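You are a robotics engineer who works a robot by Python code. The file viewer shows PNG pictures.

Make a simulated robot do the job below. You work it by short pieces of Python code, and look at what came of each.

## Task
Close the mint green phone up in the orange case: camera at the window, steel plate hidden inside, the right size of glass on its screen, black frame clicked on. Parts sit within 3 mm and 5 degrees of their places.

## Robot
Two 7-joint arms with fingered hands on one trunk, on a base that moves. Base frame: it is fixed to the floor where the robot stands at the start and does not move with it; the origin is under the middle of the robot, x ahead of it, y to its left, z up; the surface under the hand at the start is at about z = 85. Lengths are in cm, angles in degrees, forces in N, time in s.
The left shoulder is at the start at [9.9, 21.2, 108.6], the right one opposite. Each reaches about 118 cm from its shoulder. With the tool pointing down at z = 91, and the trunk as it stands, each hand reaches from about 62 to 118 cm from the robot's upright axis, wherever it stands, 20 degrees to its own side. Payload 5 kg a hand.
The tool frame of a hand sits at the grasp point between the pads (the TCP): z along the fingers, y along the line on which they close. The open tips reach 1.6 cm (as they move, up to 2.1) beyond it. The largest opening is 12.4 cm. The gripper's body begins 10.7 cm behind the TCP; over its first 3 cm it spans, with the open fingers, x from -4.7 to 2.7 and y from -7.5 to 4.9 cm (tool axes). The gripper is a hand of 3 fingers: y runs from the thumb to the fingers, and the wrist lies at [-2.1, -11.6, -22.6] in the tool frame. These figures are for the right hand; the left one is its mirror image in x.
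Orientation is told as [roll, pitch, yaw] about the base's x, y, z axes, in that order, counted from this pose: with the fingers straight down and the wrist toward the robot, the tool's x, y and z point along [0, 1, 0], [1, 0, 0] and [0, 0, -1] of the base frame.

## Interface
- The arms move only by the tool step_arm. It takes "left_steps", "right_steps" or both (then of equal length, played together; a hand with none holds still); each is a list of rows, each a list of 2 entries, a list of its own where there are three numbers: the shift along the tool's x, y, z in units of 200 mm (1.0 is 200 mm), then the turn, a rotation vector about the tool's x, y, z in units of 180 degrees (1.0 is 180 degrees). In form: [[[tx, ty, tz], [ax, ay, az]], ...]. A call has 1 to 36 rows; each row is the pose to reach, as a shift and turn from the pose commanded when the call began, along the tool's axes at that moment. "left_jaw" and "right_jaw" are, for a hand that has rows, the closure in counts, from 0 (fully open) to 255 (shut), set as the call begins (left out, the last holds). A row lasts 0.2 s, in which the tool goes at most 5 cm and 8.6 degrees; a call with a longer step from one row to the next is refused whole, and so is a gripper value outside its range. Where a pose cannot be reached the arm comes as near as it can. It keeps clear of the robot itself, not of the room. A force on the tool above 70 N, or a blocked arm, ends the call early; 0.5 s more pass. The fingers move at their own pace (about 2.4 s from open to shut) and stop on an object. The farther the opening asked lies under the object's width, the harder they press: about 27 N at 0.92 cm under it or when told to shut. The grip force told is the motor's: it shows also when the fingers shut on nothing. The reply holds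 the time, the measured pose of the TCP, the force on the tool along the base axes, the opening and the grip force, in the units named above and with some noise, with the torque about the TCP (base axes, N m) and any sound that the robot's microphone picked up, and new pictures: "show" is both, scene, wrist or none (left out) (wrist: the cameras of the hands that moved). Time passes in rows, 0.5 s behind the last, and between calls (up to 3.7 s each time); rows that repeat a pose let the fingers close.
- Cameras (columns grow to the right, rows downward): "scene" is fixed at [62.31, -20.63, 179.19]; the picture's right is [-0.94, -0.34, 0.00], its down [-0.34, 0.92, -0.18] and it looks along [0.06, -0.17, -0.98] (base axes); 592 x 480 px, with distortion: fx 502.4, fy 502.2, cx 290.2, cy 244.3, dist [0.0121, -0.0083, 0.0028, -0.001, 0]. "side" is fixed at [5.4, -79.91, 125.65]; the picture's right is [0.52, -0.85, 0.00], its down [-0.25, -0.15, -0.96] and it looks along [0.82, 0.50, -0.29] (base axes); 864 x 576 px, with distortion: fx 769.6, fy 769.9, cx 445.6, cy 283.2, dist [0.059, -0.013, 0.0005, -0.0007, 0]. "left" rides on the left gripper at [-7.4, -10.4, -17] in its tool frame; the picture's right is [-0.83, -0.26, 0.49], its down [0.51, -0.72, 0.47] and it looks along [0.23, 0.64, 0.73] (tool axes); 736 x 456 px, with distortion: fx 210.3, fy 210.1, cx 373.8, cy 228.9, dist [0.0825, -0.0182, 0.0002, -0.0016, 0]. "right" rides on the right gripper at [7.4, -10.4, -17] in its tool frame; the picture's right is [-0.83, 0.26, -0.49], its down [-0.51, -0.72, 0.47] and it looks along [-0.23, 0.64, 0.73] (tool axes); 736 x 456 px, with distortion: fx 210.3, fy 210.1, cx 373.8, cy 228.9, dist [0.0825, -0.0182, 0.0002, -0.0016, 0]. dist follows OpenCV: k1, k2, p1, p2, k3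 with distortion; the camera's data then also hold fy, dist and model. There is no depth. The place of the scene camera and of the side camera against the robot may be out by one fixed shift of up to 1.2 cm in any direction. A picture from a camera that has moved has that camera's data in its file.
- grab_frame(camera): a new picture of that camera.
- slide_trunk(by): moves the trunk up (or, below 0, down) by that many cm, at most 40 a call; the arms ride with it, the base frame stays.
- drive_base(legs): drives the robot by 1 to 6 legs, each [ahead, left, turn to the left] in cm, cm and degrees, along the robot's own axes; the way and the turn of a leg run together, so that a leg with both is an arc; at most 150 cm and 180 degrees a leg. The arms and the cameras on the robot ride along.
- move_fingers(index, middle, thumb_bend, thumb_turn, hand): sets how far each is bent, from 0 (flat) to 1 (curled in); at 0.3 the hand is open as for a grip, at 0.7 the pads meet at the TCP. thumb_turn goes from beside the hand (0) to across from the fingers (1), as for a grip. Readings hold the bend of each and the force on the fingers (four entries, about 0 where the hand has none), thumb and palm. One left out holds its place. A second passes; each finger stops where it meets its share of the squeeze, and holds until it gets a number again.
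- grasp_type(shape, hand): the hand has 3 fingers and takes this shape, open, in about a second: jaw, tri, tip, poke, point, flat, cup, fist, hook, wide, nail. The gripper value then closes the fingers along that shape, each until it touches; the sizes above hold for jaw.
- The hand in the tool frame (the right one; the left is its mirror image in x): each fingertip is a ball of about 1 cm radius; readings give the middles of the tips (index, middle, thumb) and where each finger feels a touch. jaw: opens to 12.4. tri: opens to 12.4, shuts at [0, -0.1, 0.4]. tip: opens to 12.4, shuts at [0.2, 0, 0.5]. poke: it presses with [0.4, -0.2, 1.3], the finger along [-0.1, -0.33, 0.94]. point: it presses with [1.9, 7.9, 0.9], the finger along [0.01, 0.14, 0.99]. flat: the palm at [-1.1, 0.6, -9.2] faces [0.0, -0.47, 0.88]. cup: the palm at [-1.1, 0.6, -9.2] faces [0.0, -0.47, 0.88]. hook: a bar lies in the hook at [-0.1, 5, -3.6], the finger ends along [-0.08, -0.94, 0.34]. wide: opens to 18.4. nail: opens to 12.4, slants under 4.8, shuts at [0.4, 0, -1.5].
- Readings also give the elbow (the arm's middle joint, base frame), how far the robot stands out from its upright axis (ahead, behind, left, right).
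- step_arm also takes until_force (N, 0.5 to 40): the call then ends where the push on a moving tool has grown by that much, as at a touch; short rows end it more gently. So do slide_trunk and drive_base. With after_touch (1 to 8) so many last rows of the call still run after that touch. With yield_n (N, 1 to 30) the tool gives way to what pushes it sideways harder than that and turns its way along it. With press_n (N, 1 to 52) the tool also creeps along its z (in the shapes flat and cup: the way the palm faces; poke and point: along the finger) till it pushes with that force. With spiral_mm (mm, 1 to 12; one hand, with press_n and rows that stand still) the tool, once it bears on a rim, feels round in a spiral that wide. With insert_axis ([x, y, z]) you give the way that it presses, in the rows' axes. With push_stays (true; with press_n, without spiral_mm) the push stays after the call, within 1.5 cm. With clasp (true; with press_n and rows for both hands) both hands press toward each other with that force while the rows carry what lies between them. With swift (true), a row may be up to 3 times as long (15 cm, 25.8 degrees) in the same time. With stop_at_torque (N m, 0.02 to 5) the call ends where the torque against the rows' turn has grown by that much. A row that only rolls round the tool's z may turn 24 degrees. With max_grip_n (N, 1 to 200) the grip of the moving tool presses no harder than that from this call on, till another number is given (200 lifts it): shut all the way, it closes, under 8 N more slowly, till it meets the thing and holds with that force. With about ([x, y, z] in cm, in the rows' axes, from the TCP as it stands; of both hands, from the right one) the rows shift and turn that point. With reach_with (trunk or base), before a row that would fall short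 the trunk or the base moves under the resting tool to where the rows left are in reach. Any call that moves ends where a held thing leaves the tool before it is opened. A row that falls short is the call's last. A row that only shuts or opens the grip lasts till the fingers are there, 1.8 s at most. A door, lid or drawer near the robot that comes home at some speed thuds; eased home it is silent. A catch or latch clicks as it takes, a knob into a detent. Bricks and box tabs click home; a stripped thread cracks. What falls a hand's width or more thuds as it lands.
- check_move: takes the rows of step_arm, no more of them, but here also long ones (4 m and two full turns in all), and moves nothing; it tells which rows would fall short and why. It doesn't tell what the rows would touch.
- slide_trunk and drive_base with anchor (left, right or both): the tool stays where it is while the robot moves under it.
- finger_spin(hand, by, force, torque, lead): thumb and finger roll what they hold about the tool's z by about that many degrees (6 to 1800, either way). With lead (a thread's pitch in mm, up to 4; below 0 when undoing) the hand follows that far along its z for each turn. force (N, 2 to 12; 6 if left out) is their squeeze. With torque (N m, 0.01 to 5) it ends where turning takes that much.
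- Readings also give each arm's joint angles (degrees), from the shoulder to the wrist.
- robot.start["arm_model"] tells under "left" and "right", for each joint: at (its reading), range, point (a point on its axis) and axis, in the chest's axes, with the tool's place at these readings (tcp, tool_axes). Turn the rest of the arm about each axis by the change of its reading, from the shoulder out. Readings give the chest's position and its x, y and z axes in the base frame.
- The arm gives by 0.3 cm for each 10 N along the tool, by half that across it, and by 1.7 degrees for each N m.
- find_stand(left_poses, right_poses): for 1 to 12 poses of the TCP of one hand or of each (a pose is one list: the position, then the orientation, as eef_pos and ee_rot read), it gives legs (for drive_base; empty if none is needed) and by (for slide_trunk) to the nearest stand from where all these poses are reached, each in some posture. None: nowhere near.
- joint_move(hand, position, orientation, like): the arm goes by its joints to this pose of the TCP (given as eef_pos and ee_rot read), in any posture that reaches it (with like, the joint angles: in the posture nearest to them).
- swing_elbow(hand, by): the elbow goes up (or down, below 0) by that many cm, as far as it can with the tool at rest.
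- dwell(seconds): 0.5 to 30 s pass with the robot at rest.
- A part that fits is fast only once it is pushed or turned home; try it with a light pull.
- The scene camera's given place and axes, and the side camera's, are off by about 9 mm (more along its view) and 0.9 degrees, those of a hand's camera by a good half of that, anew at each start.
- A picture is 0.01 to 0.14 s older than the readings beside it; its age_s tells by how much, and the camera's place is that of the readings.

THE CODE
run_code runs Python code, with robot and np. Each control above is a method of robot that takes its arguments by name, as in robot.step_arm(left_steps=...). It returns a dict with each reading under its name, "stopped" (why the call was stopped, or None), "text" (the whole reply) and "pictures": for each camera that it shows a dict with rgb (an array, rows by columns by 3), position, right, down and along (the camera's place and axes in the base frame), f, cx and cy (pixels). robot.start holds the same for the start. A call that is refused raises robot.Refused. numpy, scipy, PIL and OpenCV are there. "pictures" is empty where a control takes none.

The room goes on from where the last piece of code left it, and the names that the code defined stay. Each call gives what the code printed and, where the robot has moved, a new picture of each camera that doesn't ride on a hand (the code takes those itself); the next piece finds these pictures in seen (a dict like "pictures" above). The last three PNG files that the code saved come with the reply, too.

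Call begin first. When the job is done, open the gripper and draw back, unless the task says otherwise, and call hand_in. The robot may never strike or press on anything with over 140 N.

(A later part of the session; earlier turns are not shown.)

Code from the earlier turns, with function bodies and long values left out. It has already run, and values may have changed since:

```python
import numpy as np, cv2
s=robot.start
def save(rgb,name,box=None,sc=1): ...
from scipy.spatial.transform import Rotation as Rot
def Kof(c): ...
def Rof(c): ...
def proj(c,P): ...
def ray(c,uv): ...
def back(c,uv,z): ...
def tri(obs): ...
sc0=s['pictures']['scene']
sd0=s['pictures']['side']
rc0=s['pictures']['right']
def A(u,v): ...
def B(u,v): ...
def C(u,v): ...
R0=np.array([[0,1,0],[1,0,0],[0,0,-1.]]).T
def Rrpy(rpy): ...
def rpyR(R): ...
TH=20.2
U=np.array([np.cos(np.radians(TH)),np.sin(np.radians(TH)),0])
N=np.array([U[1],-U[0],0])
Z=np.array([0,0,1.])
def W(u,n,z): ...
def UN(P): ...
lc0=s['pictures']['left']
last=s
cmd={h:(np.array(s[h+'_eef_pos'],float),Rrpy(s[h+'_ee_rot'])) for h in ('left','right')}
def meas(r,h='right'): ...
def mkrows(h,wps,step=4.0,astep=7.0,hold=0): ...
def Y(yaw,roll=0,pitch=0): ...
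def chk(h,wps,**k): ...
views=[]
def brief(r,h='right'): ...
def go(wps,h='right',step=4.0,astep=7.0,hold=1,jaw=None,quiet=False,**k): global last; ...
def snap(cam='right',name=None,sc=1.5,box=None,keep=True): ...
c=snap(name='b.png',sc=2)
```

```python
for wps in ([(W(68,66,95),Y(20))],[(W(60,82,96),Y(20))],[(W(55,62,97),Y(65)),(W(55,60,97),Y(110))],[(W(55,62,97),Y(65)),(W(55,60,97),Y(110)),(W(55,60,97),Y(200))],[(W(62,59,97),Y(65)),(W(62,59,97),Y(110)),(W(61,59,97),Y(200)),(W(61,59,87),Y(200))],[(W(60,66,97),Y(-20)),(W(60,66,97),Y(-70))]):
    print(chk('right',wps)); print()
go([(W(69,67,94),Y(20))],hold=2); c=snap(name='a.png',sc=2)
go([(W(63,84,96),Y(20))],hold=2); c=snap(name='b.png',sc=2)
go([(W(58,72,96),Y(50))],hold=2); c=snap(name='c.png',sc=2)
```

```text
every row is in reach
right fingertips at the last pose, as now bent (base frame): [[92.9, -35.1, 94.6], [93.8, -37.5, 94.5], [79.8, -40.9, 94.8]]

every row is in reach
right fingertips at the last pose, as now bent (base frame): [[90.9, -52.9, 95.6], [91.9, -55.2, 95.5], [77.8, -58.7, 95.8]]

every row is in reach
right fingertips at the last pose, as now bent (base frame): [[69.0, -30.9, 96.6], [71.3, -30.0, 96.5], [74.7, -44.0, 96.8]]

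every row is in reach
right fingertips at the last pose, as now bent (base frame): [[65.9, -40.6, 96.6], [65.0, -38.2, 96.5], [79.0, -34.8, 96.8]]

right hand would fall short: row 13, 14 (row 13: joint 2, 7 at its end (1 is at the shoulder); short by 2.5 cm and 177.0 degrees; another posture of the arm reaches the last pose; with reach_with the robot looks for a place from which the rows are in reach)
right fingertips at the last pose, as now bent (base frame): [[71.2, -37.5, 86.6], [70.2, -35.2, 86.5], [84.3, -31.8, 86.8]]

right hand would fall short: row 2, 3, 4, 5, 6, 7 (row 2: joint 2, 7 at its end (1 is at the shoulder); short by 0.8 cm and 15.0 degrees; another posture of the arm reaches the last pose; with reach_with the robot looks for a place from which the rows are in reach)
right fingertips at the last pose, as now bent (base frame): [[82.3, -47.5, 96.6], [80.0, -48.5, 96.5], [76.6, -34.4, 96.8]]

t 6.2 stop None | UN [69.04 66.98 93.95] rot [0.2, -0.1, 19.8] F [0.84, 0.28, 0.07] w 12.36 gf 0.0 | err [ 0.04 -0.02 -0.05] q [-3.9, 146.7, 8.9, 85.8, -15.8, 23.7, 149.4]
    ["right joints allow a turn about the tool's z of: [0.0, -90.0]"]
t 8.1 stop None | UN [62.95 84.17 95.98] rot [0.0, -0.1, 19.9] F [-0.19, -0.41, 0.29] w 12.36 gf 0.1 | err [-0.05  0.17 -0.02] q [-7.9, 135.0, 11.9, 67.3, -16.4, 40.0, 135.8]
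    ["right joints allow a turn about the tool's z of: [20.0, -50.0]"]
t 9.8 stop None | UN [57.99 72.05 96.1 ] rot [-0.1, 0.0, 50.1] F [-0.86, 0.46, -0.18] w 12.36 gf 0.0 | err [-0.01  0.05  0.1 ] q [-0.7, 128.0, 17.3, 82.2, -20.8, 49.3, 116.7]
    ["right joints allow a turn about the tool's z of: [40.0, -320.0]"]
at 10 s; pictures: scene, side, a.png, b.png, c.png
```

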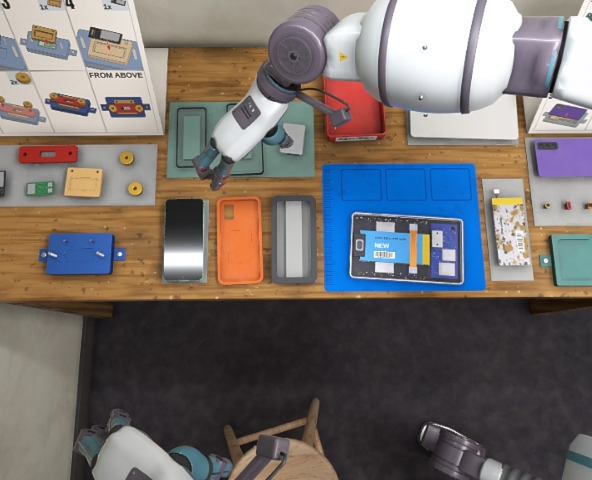

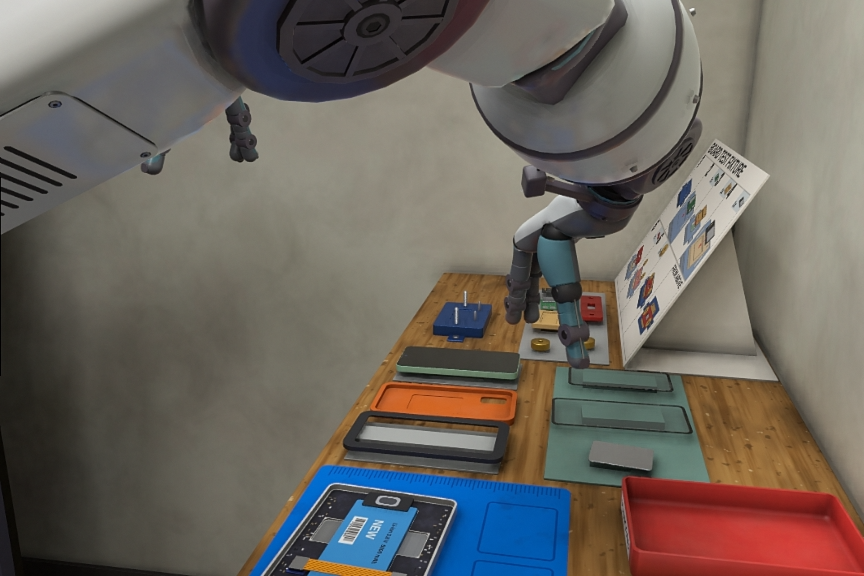

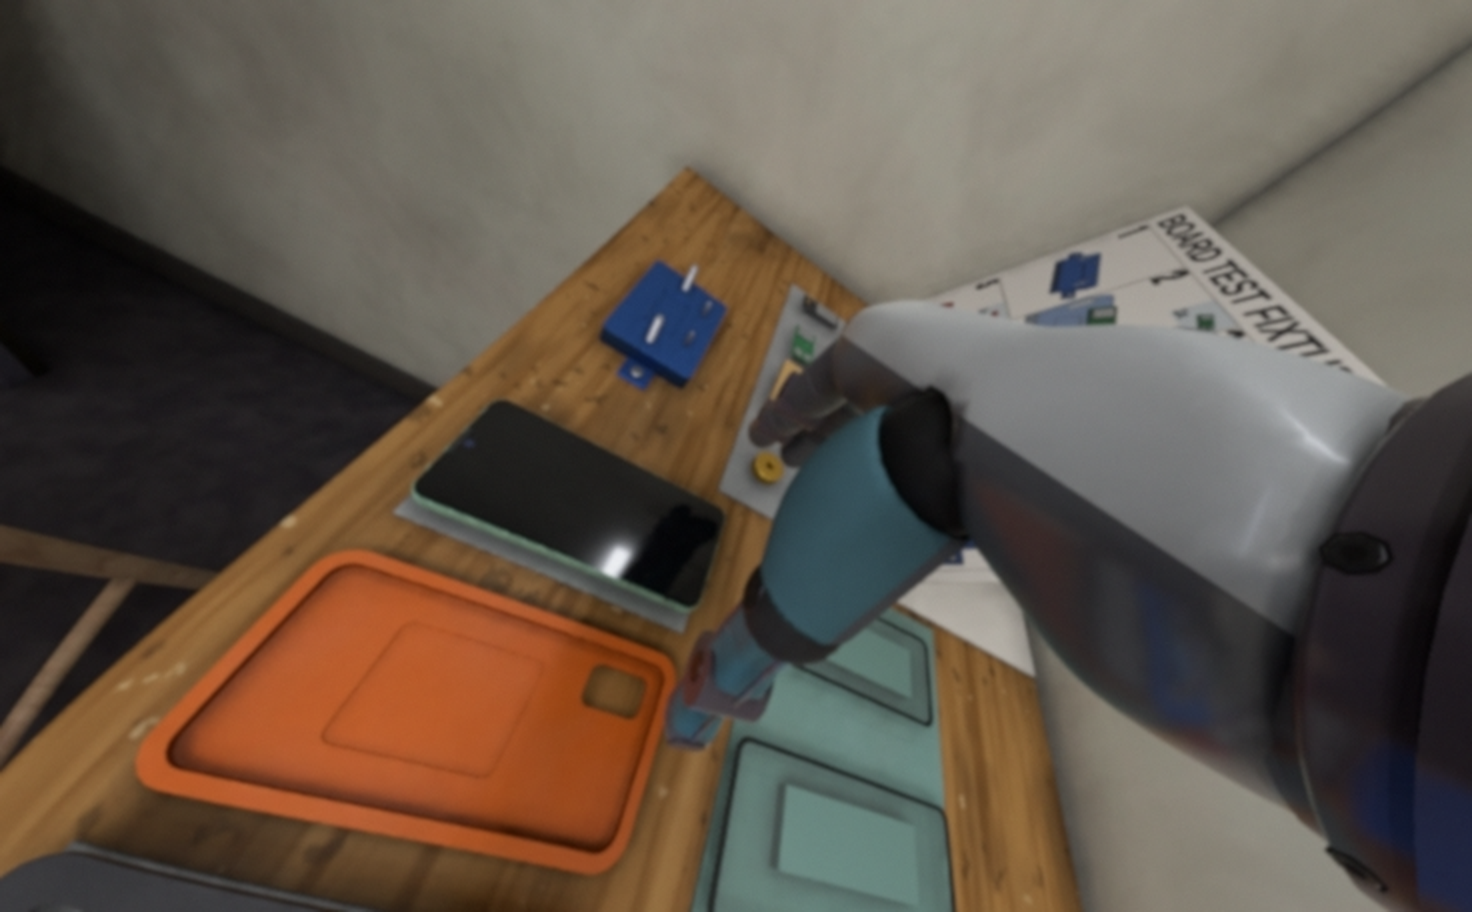

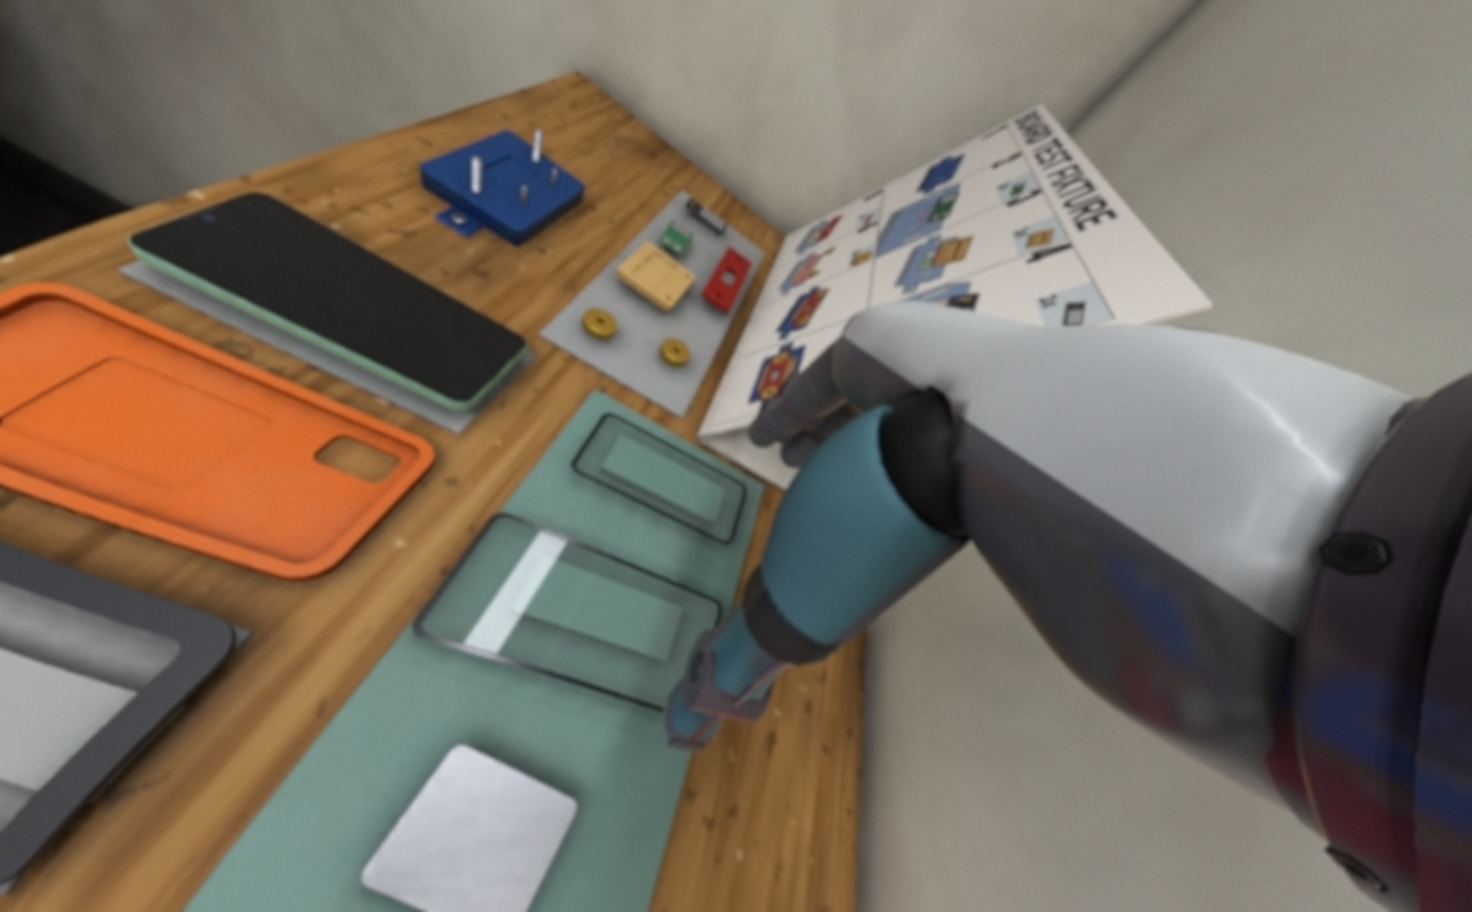

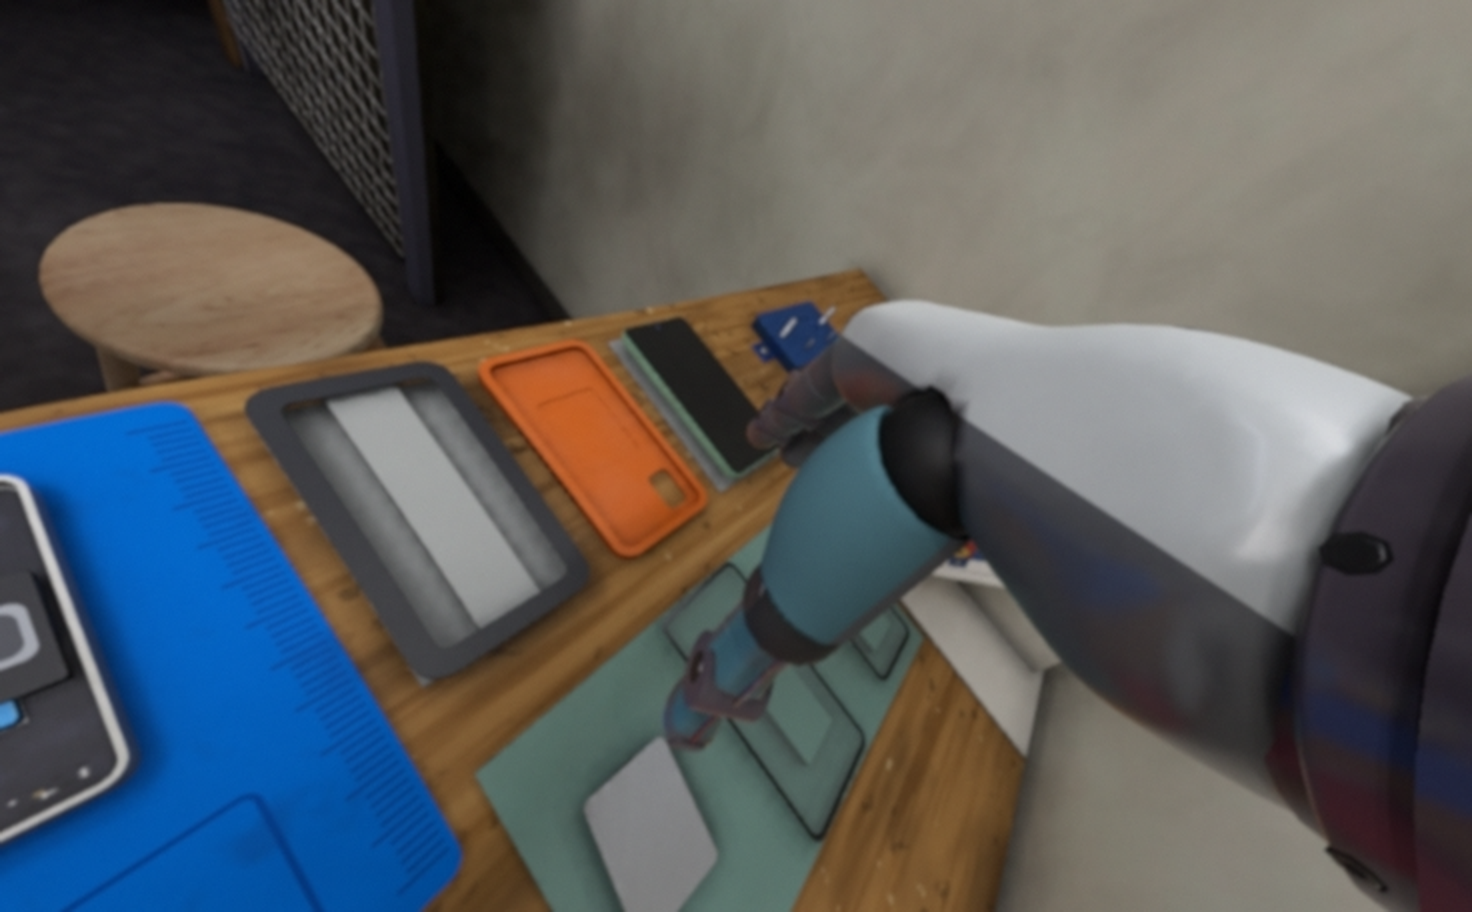

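```python
go([(W(56,62,96),Y(80))],hold=2); c=snap(name='a.png',sc=1.5); print(UN(last['right_elbow']))
go([(W(57,56,95),Y(110))],hold=2); c=snap(name='b.png',sc=1.5); print(UN(last['right_elbow']))
print(chk('right',[(W(52,56,96),Y(150))]))
go([(W(52,56,96),Y(150))],hold=2); c=snap(name='c.png',sc=1.5); print(UN(last['right_elbow']))
```

```text
t 11.4 stop None | UN [55.97 62.09 96.02] rot [0.0, 0.2, 80.1] F [-0.46, 0.07, 0.24] w 12.36 gf 0.0 | err [-0.03  0.09  0.02] q [-3.6, 127.7, 25.7, 87.9, -21.5, 61.8, 99.0]
    ["right joints allow a turn about the tool's z of: [60.0, -300.0]"]
[  9.85  65.71 130.26]
t 13.0 stop None | UN [56.81 55.87 95.15] rot [-0.2, -0.2, 110.1] F [0.09, 0.12, 0.13] w 12.36 gf 0.0 | err [-0.19 -0.13  0.15] q [-12.0, 133.2, 34.5, 85.0, -21.0, 76.3, 78.8]
    ["right joints allow a turn about the tool's z of: [80.0, -280.0]"]
[ 16.5   64.04 128.74]
every row is in reach
right fingertips at the last pose, as now bent (base frame): [[61.5, -31.8, 95.6], [62.6, -29.6, 95.5], [74.3, -38.2, 95.8]]
t 14.9 stop None | UN [51.9  56.07 96.04] rot [-0.2, -0.1, 150.0] F [-0.06, -0.71, -0.14] w 12.36 gf 0.1 | err [-0.1   0.07  0.04] q [-13.7, 135.0, 38.7, 86.2, -30.7, 96.5, 51.6]
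    ["right joints allow a turn about the tool's z of: [130.0, -240.0]"]
[ 17.8   63.47 129.31]
at 15 s; pictures: scene, side, a.png, b.png, c.png
```

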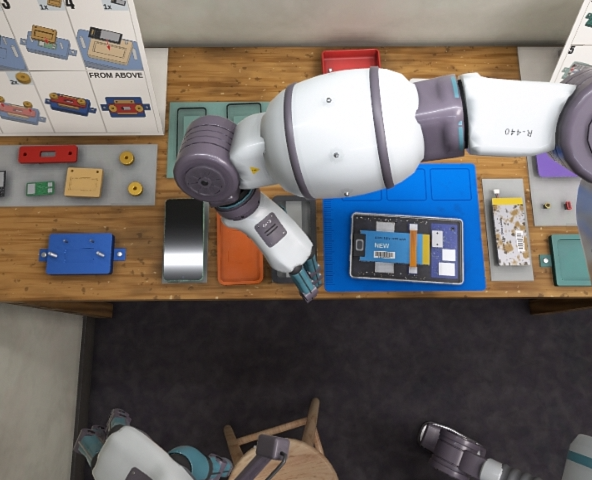

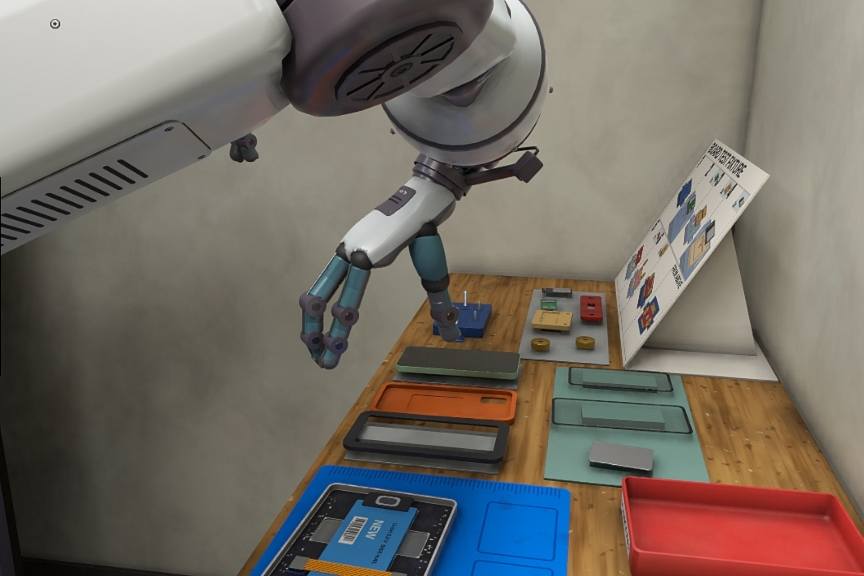

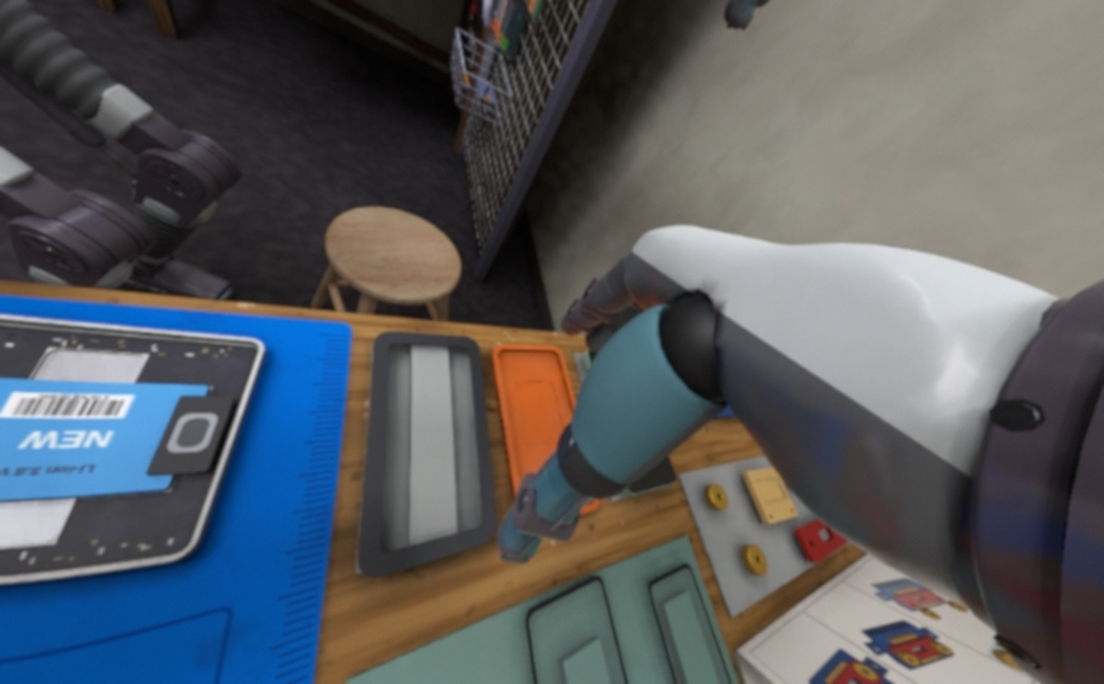

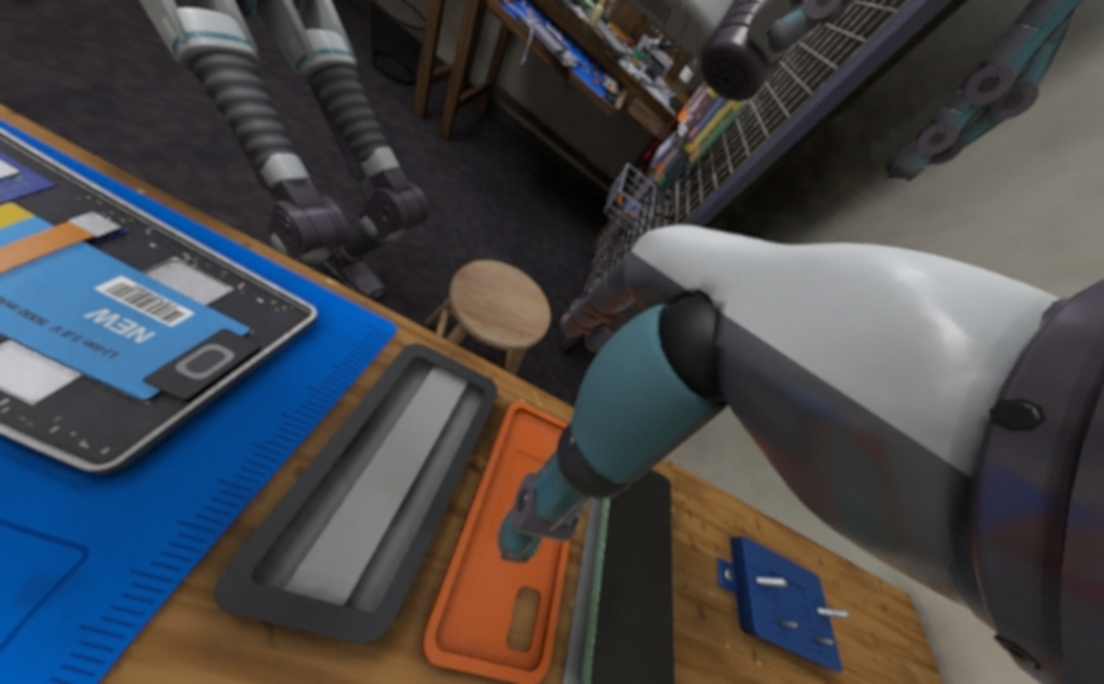

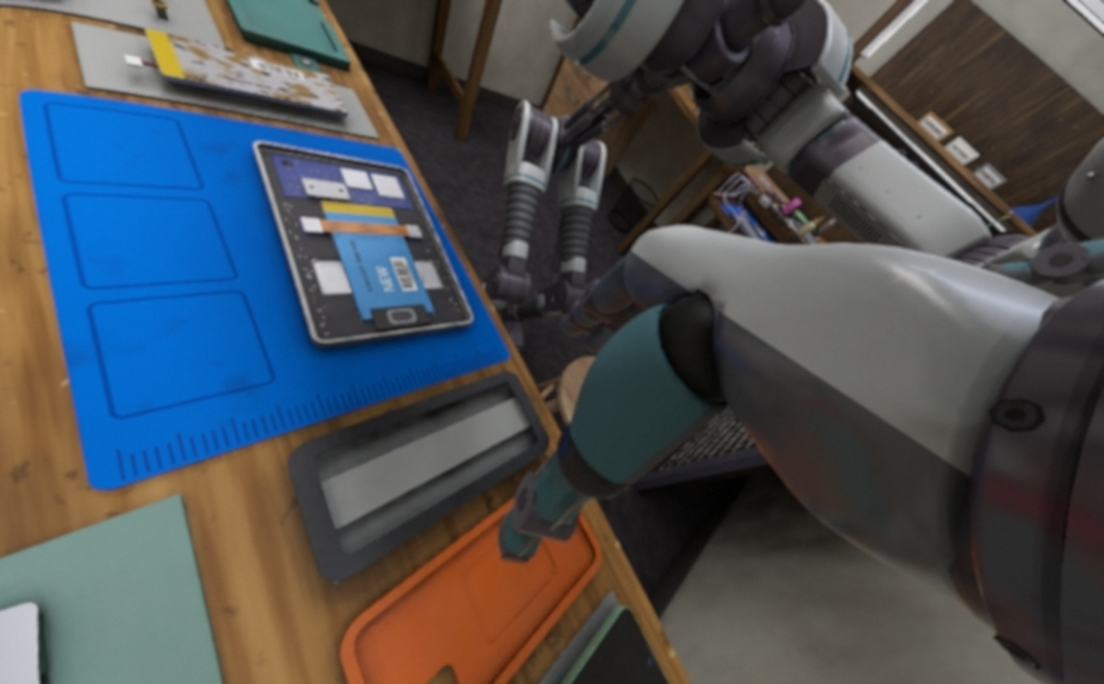

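```python
def ortho(c,box,z,res=0.05):
    u0,u1,n0,n1=box
    us=np.arange(u1,u0,-res)-res/2; ns=np.arange(n1,n0,-res)-res/2
    uu,nn=np.meshgrid(us,ns); P=uu[...,None]*U+nn[...,None]*N+z*Z
    q=proj(c,P.reshape(-1,3)).reshape(uu.shape+(2,)).astype(np.float32)
    return cv2.remap(c['rgb'],q[...,0],q[...,1],cv2.INTER_CUBIC)
def grid(im,box,res,step=1,lab=2):
    im=im.copy(); u0,u1,n0,n1=box; ov=im.copy()
    for u in np.arange(np.ceil(u0),u1,step):
        x=int(round((u1-u)/res-.5)); cv2.line(ov,(x,0),(x,im.shape[0]),(255,255,0) if u%5==0 else (255,255,255),1)
    for n in np.arange(np.ceil(n0),n1,step):
        y=int(round((n1-n)/res-.5)); cv2.line(ov,(0,y),(im.shape[1],y),(255,255,0) if n%5==0 else (255,255,255),1)
    im=cv2.addWeighted(im,.8,ov,.2,0)
    for u in np.arange(np.ceil(u0),u1,1):
        if u%lab==0: cv2.putText(im,str(int(u)),(int((u1-u)/res)-8,12),0,.4,(255,255,255),1)
    for n in np.arange(np.ceil(n0),n1,1):
        if n%lab==0: cv2.putText(im,str(int(n)),(0,int((n1-n)/res)+4),0,.4,(255,255,255),1)
    return im
for c,n in ((sc0,'scene'),(sd0,'side'),(rc0,'right'),(lc0,'left')): c['cam']=n
box=(42,80,47,90)
save(np.hstack([grid(ortho(c,box,85,.05),box,.05) for c in (views[1],sc0)]),'a.png')
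save(np.hstack([grid(ortho(c,box,85,.05),box,.05) for c in (views[3],views[4])]),'b.png')
print(len(views))
```

```text
8
at 15 s; pictures: a.png, b.png
```

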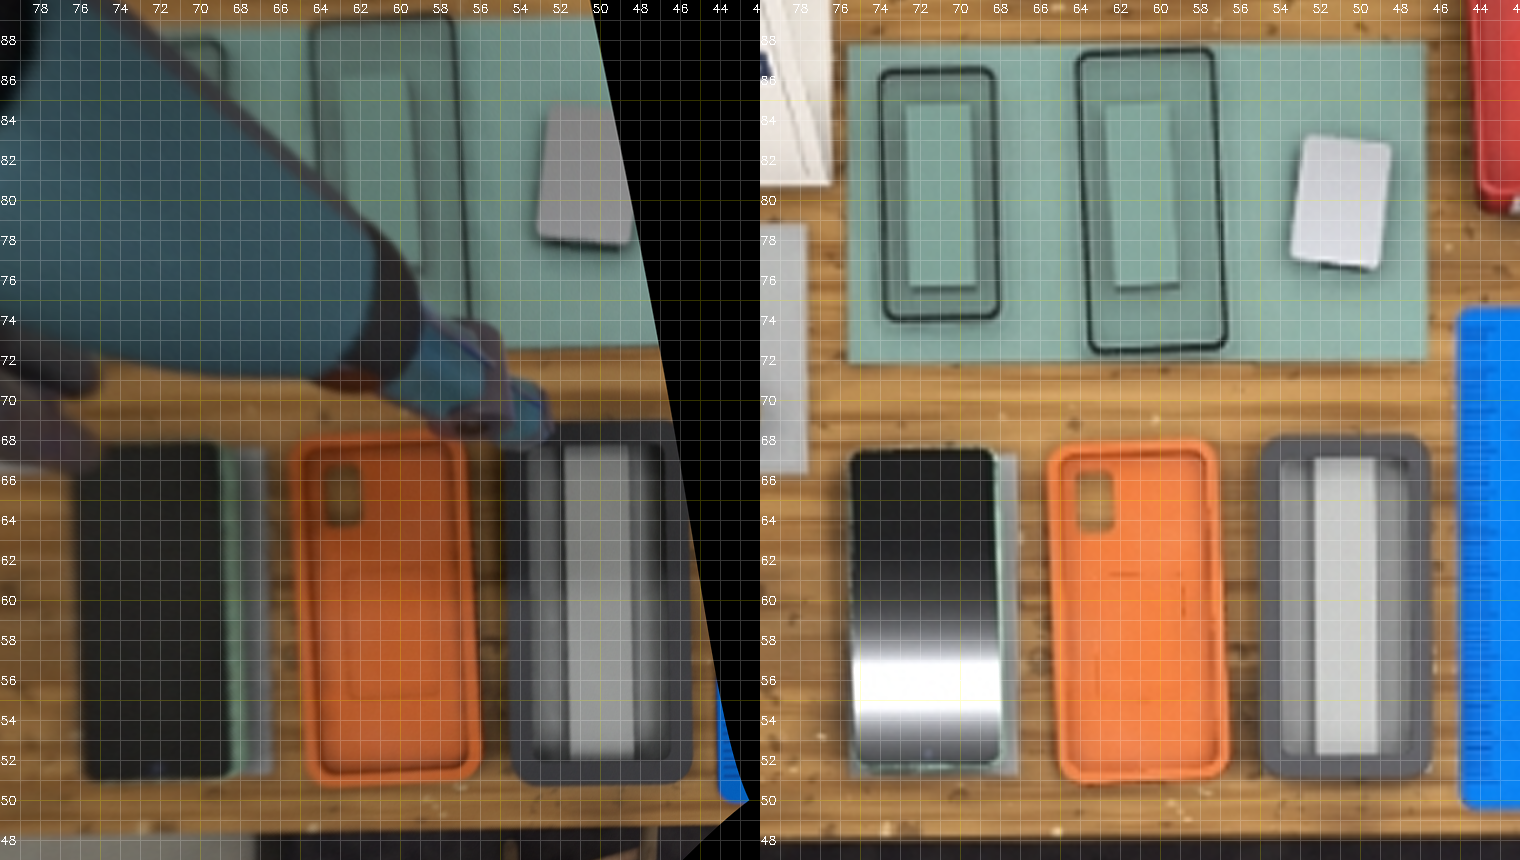

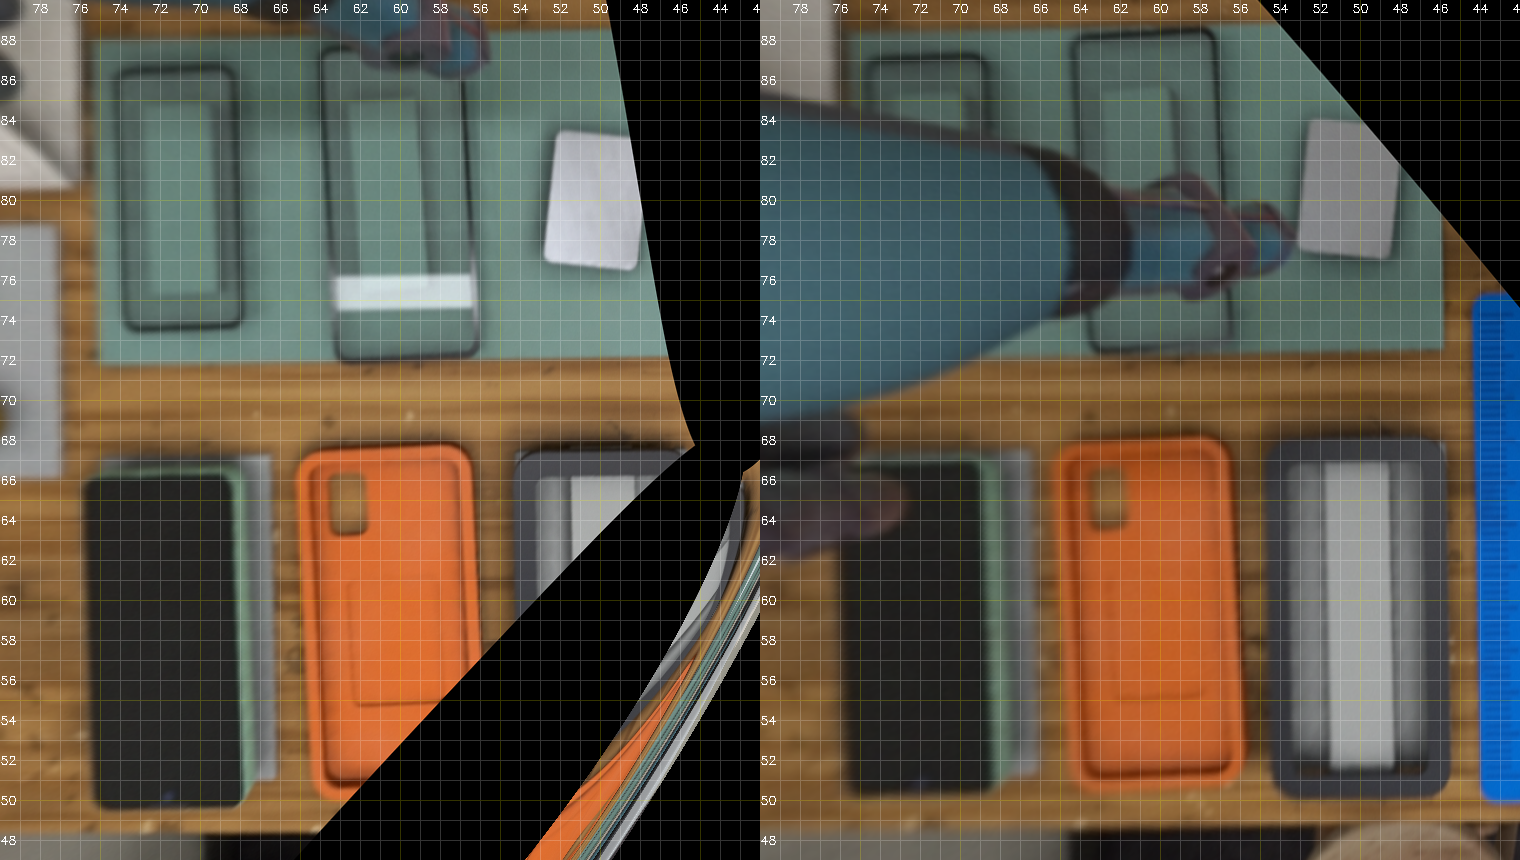

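```python
from scipy.optimize import least_squares
from scipy import ndimage as ndi
hm=np.zeros((456,736),np.uint8)
poly=np.array([(1472,360),(1400,385),(1250,325),(1050,312),(900,290),(845,305),(820,345),(770,385),(738,430),(750,455),(775,480),(750,560),(730,605),(690,635),(655,720),(675,760),(715,755),(775,720),(790,675),(850,660),(970,570),(1030,660),(1130,740),(1290,830),(1330,912),(1472,912)])/2
cv2.fillPoly(hm,[poly.astype(np.int32)],1); hm=cv2.dilate(hm,np.ones((5,5),np.uint8))
CAMN={'right':dict(p=np.array([7.4,-10.4,-17.]))}
corr={k:np.zeros(6) for k in ('right','left','scene','side')}
def cc(c,x=None):
    x=corr[c['cam']] if x is None else x
    R=Rof(c); d=dict(c); d['position']=np.array(c['position'])+R.T@x[:3]
    R2=Rot.from_rotvec(np.radians(x[3:6])).as_matrix()@R
    d['right'],d['down'],d['along']=R2; return d
def orthom(c,box,z,res):
    u0,u1,n0,n1=box
    us=u1-res*(np.arange(int(round((u1-u0)/res)))+.5); ns=n1-res*(np.arange(int(round((n1-n0)/res)))+.5)
    uu,nn=np.meshgrid(us,ns); P=(uu[...,None]*U+nn[...,None]*N+z*Z).reshape(-1,3)
    Q=(P-c['position'])@Rof(c).T
    q=proj(c,P).reshape(uu.shape+(2,)).astype(np.float32)
    H,Wd=c['rgb'].shape[:2]
    ok=((Q[:,2]>1)&(np.hypot(Q[:,0],Q[:,1])/np.abs(Q[:,2])<1.85)).reshape(uu.shape)&(q[...,0]>2)&(q[...,0]<Wd-3)&(q[...,1]>2)&(q[...,1]<H-3)
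    if c['cam']=='right': ok&=cv2.remap(hm,q[...,0],q[...,1],cv2.INTER_NEAREST)==0
    return cv2.remap(c['rgb'],q[...,0],q[...,1],cv2.INTER_CUBIC),ok
BOX=(10,105,46,98); RES=0.08
allv=[sc0,sd0,rc0]+views[:8]
def feat(im):
    l=np.log(im.astype(np.float32)+12); l=cv2.GaussianBlur(l,(0,0),1.3); return l-cv2.GaussianBlur(l,(0,0),10)
def px2un(x,y): return BOX[1]-RES*(x+.5),BOX[3]-RES*(y+.5)
def un2px(u,n): return (BOX[1]-u)/RES-.5,(BOX[3]-n)/RES-.5
def matchall(zt,search):
    O=[orthom(cc(c),BOX,zt,RES) for c in allv]; F=[feat(o[0]) for o in O]
    m=O[0][1].astype(np.uint8).copy()
    off=UN(back(cc(sc0),proj(sc0,W(60,65,85)),zt)[0])-np.array([60,65,0])
    for (u0,u1,n0,n1) in [(67.5,76.5,49,69),(55.5,66.5,49,69.5),(45.5,56,49,69.5),(67,75,73,87.5),(56,65,71.5,88.5),(47.5,54.5,75.5,84.5),(30,45.5,77,100),(14,41.5,49,66),(76,106,80,100),(83,101,51,63),(0,31,76,100),(0,110,40,49),(79,106,66,80),(0,110,96,100)]:
        x0,y0=un2px(u1+off[0],n1+off[1]);x1,y1=un2px(u0+off[0],n0+off[1]); cv2.rectangle(m,(int(x0),int(y0)),(int(x1),int(y1)),0,-1)
    m=cv2.erode(m,np.ones((17,17),np.uint8))
    pts=cv2.goodFeaturesToTrack(F[0].mean(2),300,0.002,12,mask=m,blockSize=9).reshape(-1,2).astype(int)
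    hw=13; tr=[]
    for x,y in pts:
        S=hw+search
        if x<S or y<S or x>=m.shape[1]-S or y>=m.shape[0]-S: continue
        T=F[0][y-hw:y+hw+1,x-hw:x+hw+1]; t=[(0,proj(cc(sc0),W(*px2un(x,y),zt))[0])]
        for i in range(1,len(allv)):
            I=F[i][y-S:y+S+1,x-S:x+S+1]
            r=cv2.matchTemplate(I,T,cv2.TM_CCOEFF_NORMED); _,mx,_,(a,b)=cv2.minMaxLoc(r)
            if mx<0.75 or a in(0,2*search) or b in (0,2*search): continue
            xx,yy=x+a-search,y+b-search
            if not O[i][1][yy-hw:yy+hw+1,xx-hw:xx+hw+1].all(): continue
            g=np.array([r[b,a+1]-r[b,a-1],r[b+1,a]-r[b-1,a]])/2
            Hh=np.array([[r[b,a+1]-2*mx+r[b,a-1],(r[b+1,a+1]+r[b-1,a-1]-r[b+1,a-1]-r[b-1,a+1])/4],[0,r[b+1,a]-2*mx+r[b-1,a]]]);Hh[1,0]=Hh[0,1]
            if np.linalg.eigvalsh(Hh).max()>-0.006: continue
            d=-np.linalg.solve(Hh,g)
            t.append((i,proj(cc(allv[i]),W(*px2un(xx+d[0],yy+d[1]),zt))[0]))
        if len(t)>=3: tr.append((W(*px2un(x,y),zt),t))
    return tr
def ba(tr,zt):
    names=['right','scene','side']; n=len(tr)
    ob=[[(j,uv) for j,(P,t) in enumerate(tr) for i,uv in t if i==k] for k in range(len(allv))]
    x0=np.r_[np.concatenate([corr[k] for k in names]),zt,np.array([P[:2] for P,t in tr]).ravel()]
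    def f(x,per=False):
        P=np.c_[x[19:].reshape(-1,2),np.full(n,x[18])]; out=[]
        for k,c in enumerate(allv):
            if not ob[k]: out.append(np.zeros(0)); continue
            i=names.index(c['cam']); js=[j for j,_ in ob[k]]
            out.append((proj(cc(c,x[6*i:6*i+6]),P[js])-np.array([u for _,u in ob[k]])).ravel())
        if per: return out
        return np.concatenate(out+[x[:18]*np.repeat([.6,.6,.25,.3,.25,.3],3)*0.5])
    r=least_squares(f,x0,loss='soft_l1',f_scale=0.3)
    for i,k in enumerate(names): corr[k]=r.x[6*i:6*i+6]
    print('z',r.x[18],{k:corr[k] for k in names}); print([(len(o)//2,round(float(np.median(np.abs(o))),2)) if len(o) else 0 for o in f(r.x,True)])
    return r.x[18]
zt=85.
for sr in (14,6,4):
    tr=matchall(zt,sr); print(len(tr)); zt=ba(tr,zt)
```

```text
74
z 110.2261778508851 {'right': array([ 12.67, -11.43, -17.97,  -0.27,  -0.15,  -0.3 ]), 'scene': array([  0.39,  -2.5 , -23.13,  -1.76,  -0.  ,   0.15]), 'side': array([ -3.73, -26.01,  -8.16,   0.94,  -2.53,   0.27])}
[(74, 0.14), (9, 0.36), (49, 0.26), (45, 0.21), (20, 0.44), (26, 0.16), (31, 0.15), (30, 0.2), (19, 0.39), (14, 1.29), (13, 4.52)]
84
z 91.88388671924953 {'right': array([ 3.84, -2.62, -4.44, -0.42, -0.13, -0.4 ]), 'scene': array([-0.72, -0.  , -5.34, -1.37, -0.6 ,  0.29]), 'side': array([-4.13, -7.39, -1.53,  0.43, -2.84,  0.8 ])}
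[(84, 0.12), (18, 0.2), (56, 0.22), (46, 0.31), (30, 0.31), (28, 0.17), (33, 0.13), (36, 0.5), (26, 0.13), (19, 0.59), (4, 1.04)]
84
z 89.7031317855312 {'right': array([ 2.77, -1.52, -2.81, -0.49, -0.14, -0.39]), 'scene': array([-0.67,  0.1 , -3.19, -1.22, -0.59,  0.36]), 'side': array([-3.99, -5.25, -0.73,  0.44, -2.75,  0.9 ])}
[(84, 0.13), (20, 0.24), (51, 0.26), (42, 0.29), (29, 0.25), (28, 0.2), (34, 0.2), (32, 0.48), (23, 0.1), (23, 0.48), (18, 0.24)]
at 15 s; pictures: none, as the robot has not moved
```

```python
for k in corr: corr[k]=np.zeros(6)
def Rt(yaw,tx=0,ty=0): return Y(yaw)@Rot.from_rotvec(np.radians([tx,ty,0])).as_matrix()
seq=[(W(55,62,99),Rt(100,0,0)),(W(55,68,99),Rt(60,0,0))]
go(seq,hold=2)
for i,(p,R) in enumerate([(W(55,72,99),Rt(45,25,0)),(W(58,72,99),Rt(45,0,25)),(W(58,70,99),Rt(45,-15,-20))]):
    t=chk('right',[(p,R)]); print(t, 'wrist',UN(p+R@np.array([-2.1,-11.6,-22.6])),'cam',UN(p+R@np.array([7.4,-10.4,-17])))
    if t.startswith('every'):
        go((p,R),hold=5); snap(name='abc'[i]+'.png',sc=1.2)
```

```text
t 18.4 stop None | UN [54.9  68.1  99.01] rot [0.1, -0.1, 60.2] F [0.31, -0.29, -0.24] w 12.36 gf 0.1 | err [-0.1   0.1   0.01] q [3.9, 125.1, 19.1, 87.2, -24.0, 55.6, 113.6]
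    ["right joints allow a turn about the tool's z of: [50.0, -310.0]"]
every row is in reach
right fingertips at the last pose, as now bent (base frame): [[80.2, -43.5, 95.7], [82.0, -45.2, 95.5], [71.7, -53.2, 101.9]] wrist [ 55.01  74.31 124.38] cam [ 49.86  66.22 118.8 ]
t 20.5 stop None | UN [54.95 71.88 99.01] rot [-0.1, 25.1, 45.1] F [-0.11, -0.2, 0.0] w 12.36 gf 0.0 | err [-0.05 -0.12  0.01] q [-0.4, 138.9, 15.6, 79.9, -36.4, 62.5, 136.6]
    ["right joints allow a turn about the tool's z of: [30.0, -70.0]"]
every row is in reach
right fingertips at the last pose, as now bent (base frame): [[83.5, -41.8, 99.0], [85.2, -43.3, 97.9], [74.1, -52.5, 98.8]] wrist [ 52.27  87.26 118.6 ] cam [ 48.76  76.8  117.53]
t 22.8 stop None | UN [57.96 71.95 98.98] rot [25.0, -0.1, 44.7] F [-0.05, -0.05, 0.03] w 12.36 gf 0.2 | err [-0.04 -0.05 -0.02] q [-14.4, 128.2, 29.7, 63.8, -11.6, 73.3, 127.7]
    ["right joints allow a turn about the tool's z of: [50.0, -50.0]"]
every row is in reach
right fingertips at the last pose, as now bent (base frame): [[82.8, -40.0, 100.2], [84.4, -41.6, 100.9], [73.9, -50.8, 97.0]] wrist [ 40.38  72.47 117.25] cam [ 40.13  64.78 109.27]
t 25.3 stop None | UN [58.03 69.98 99.01] rot [-20.5, -14.8, 47.8] F [0.22, -0.13, -0.2] w 12.36 gf 0.1 | err [ 0.03 -0.02  0.01] q [15.1, 115.7, 12.5, 102.9, -45.1, 21.9, 128.0]
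    ["right joints allow a turn about the tool's z of: [40.0, -360.0]"]
at 25 s; pictures: scene, side, a.png, b.png, c.png
```

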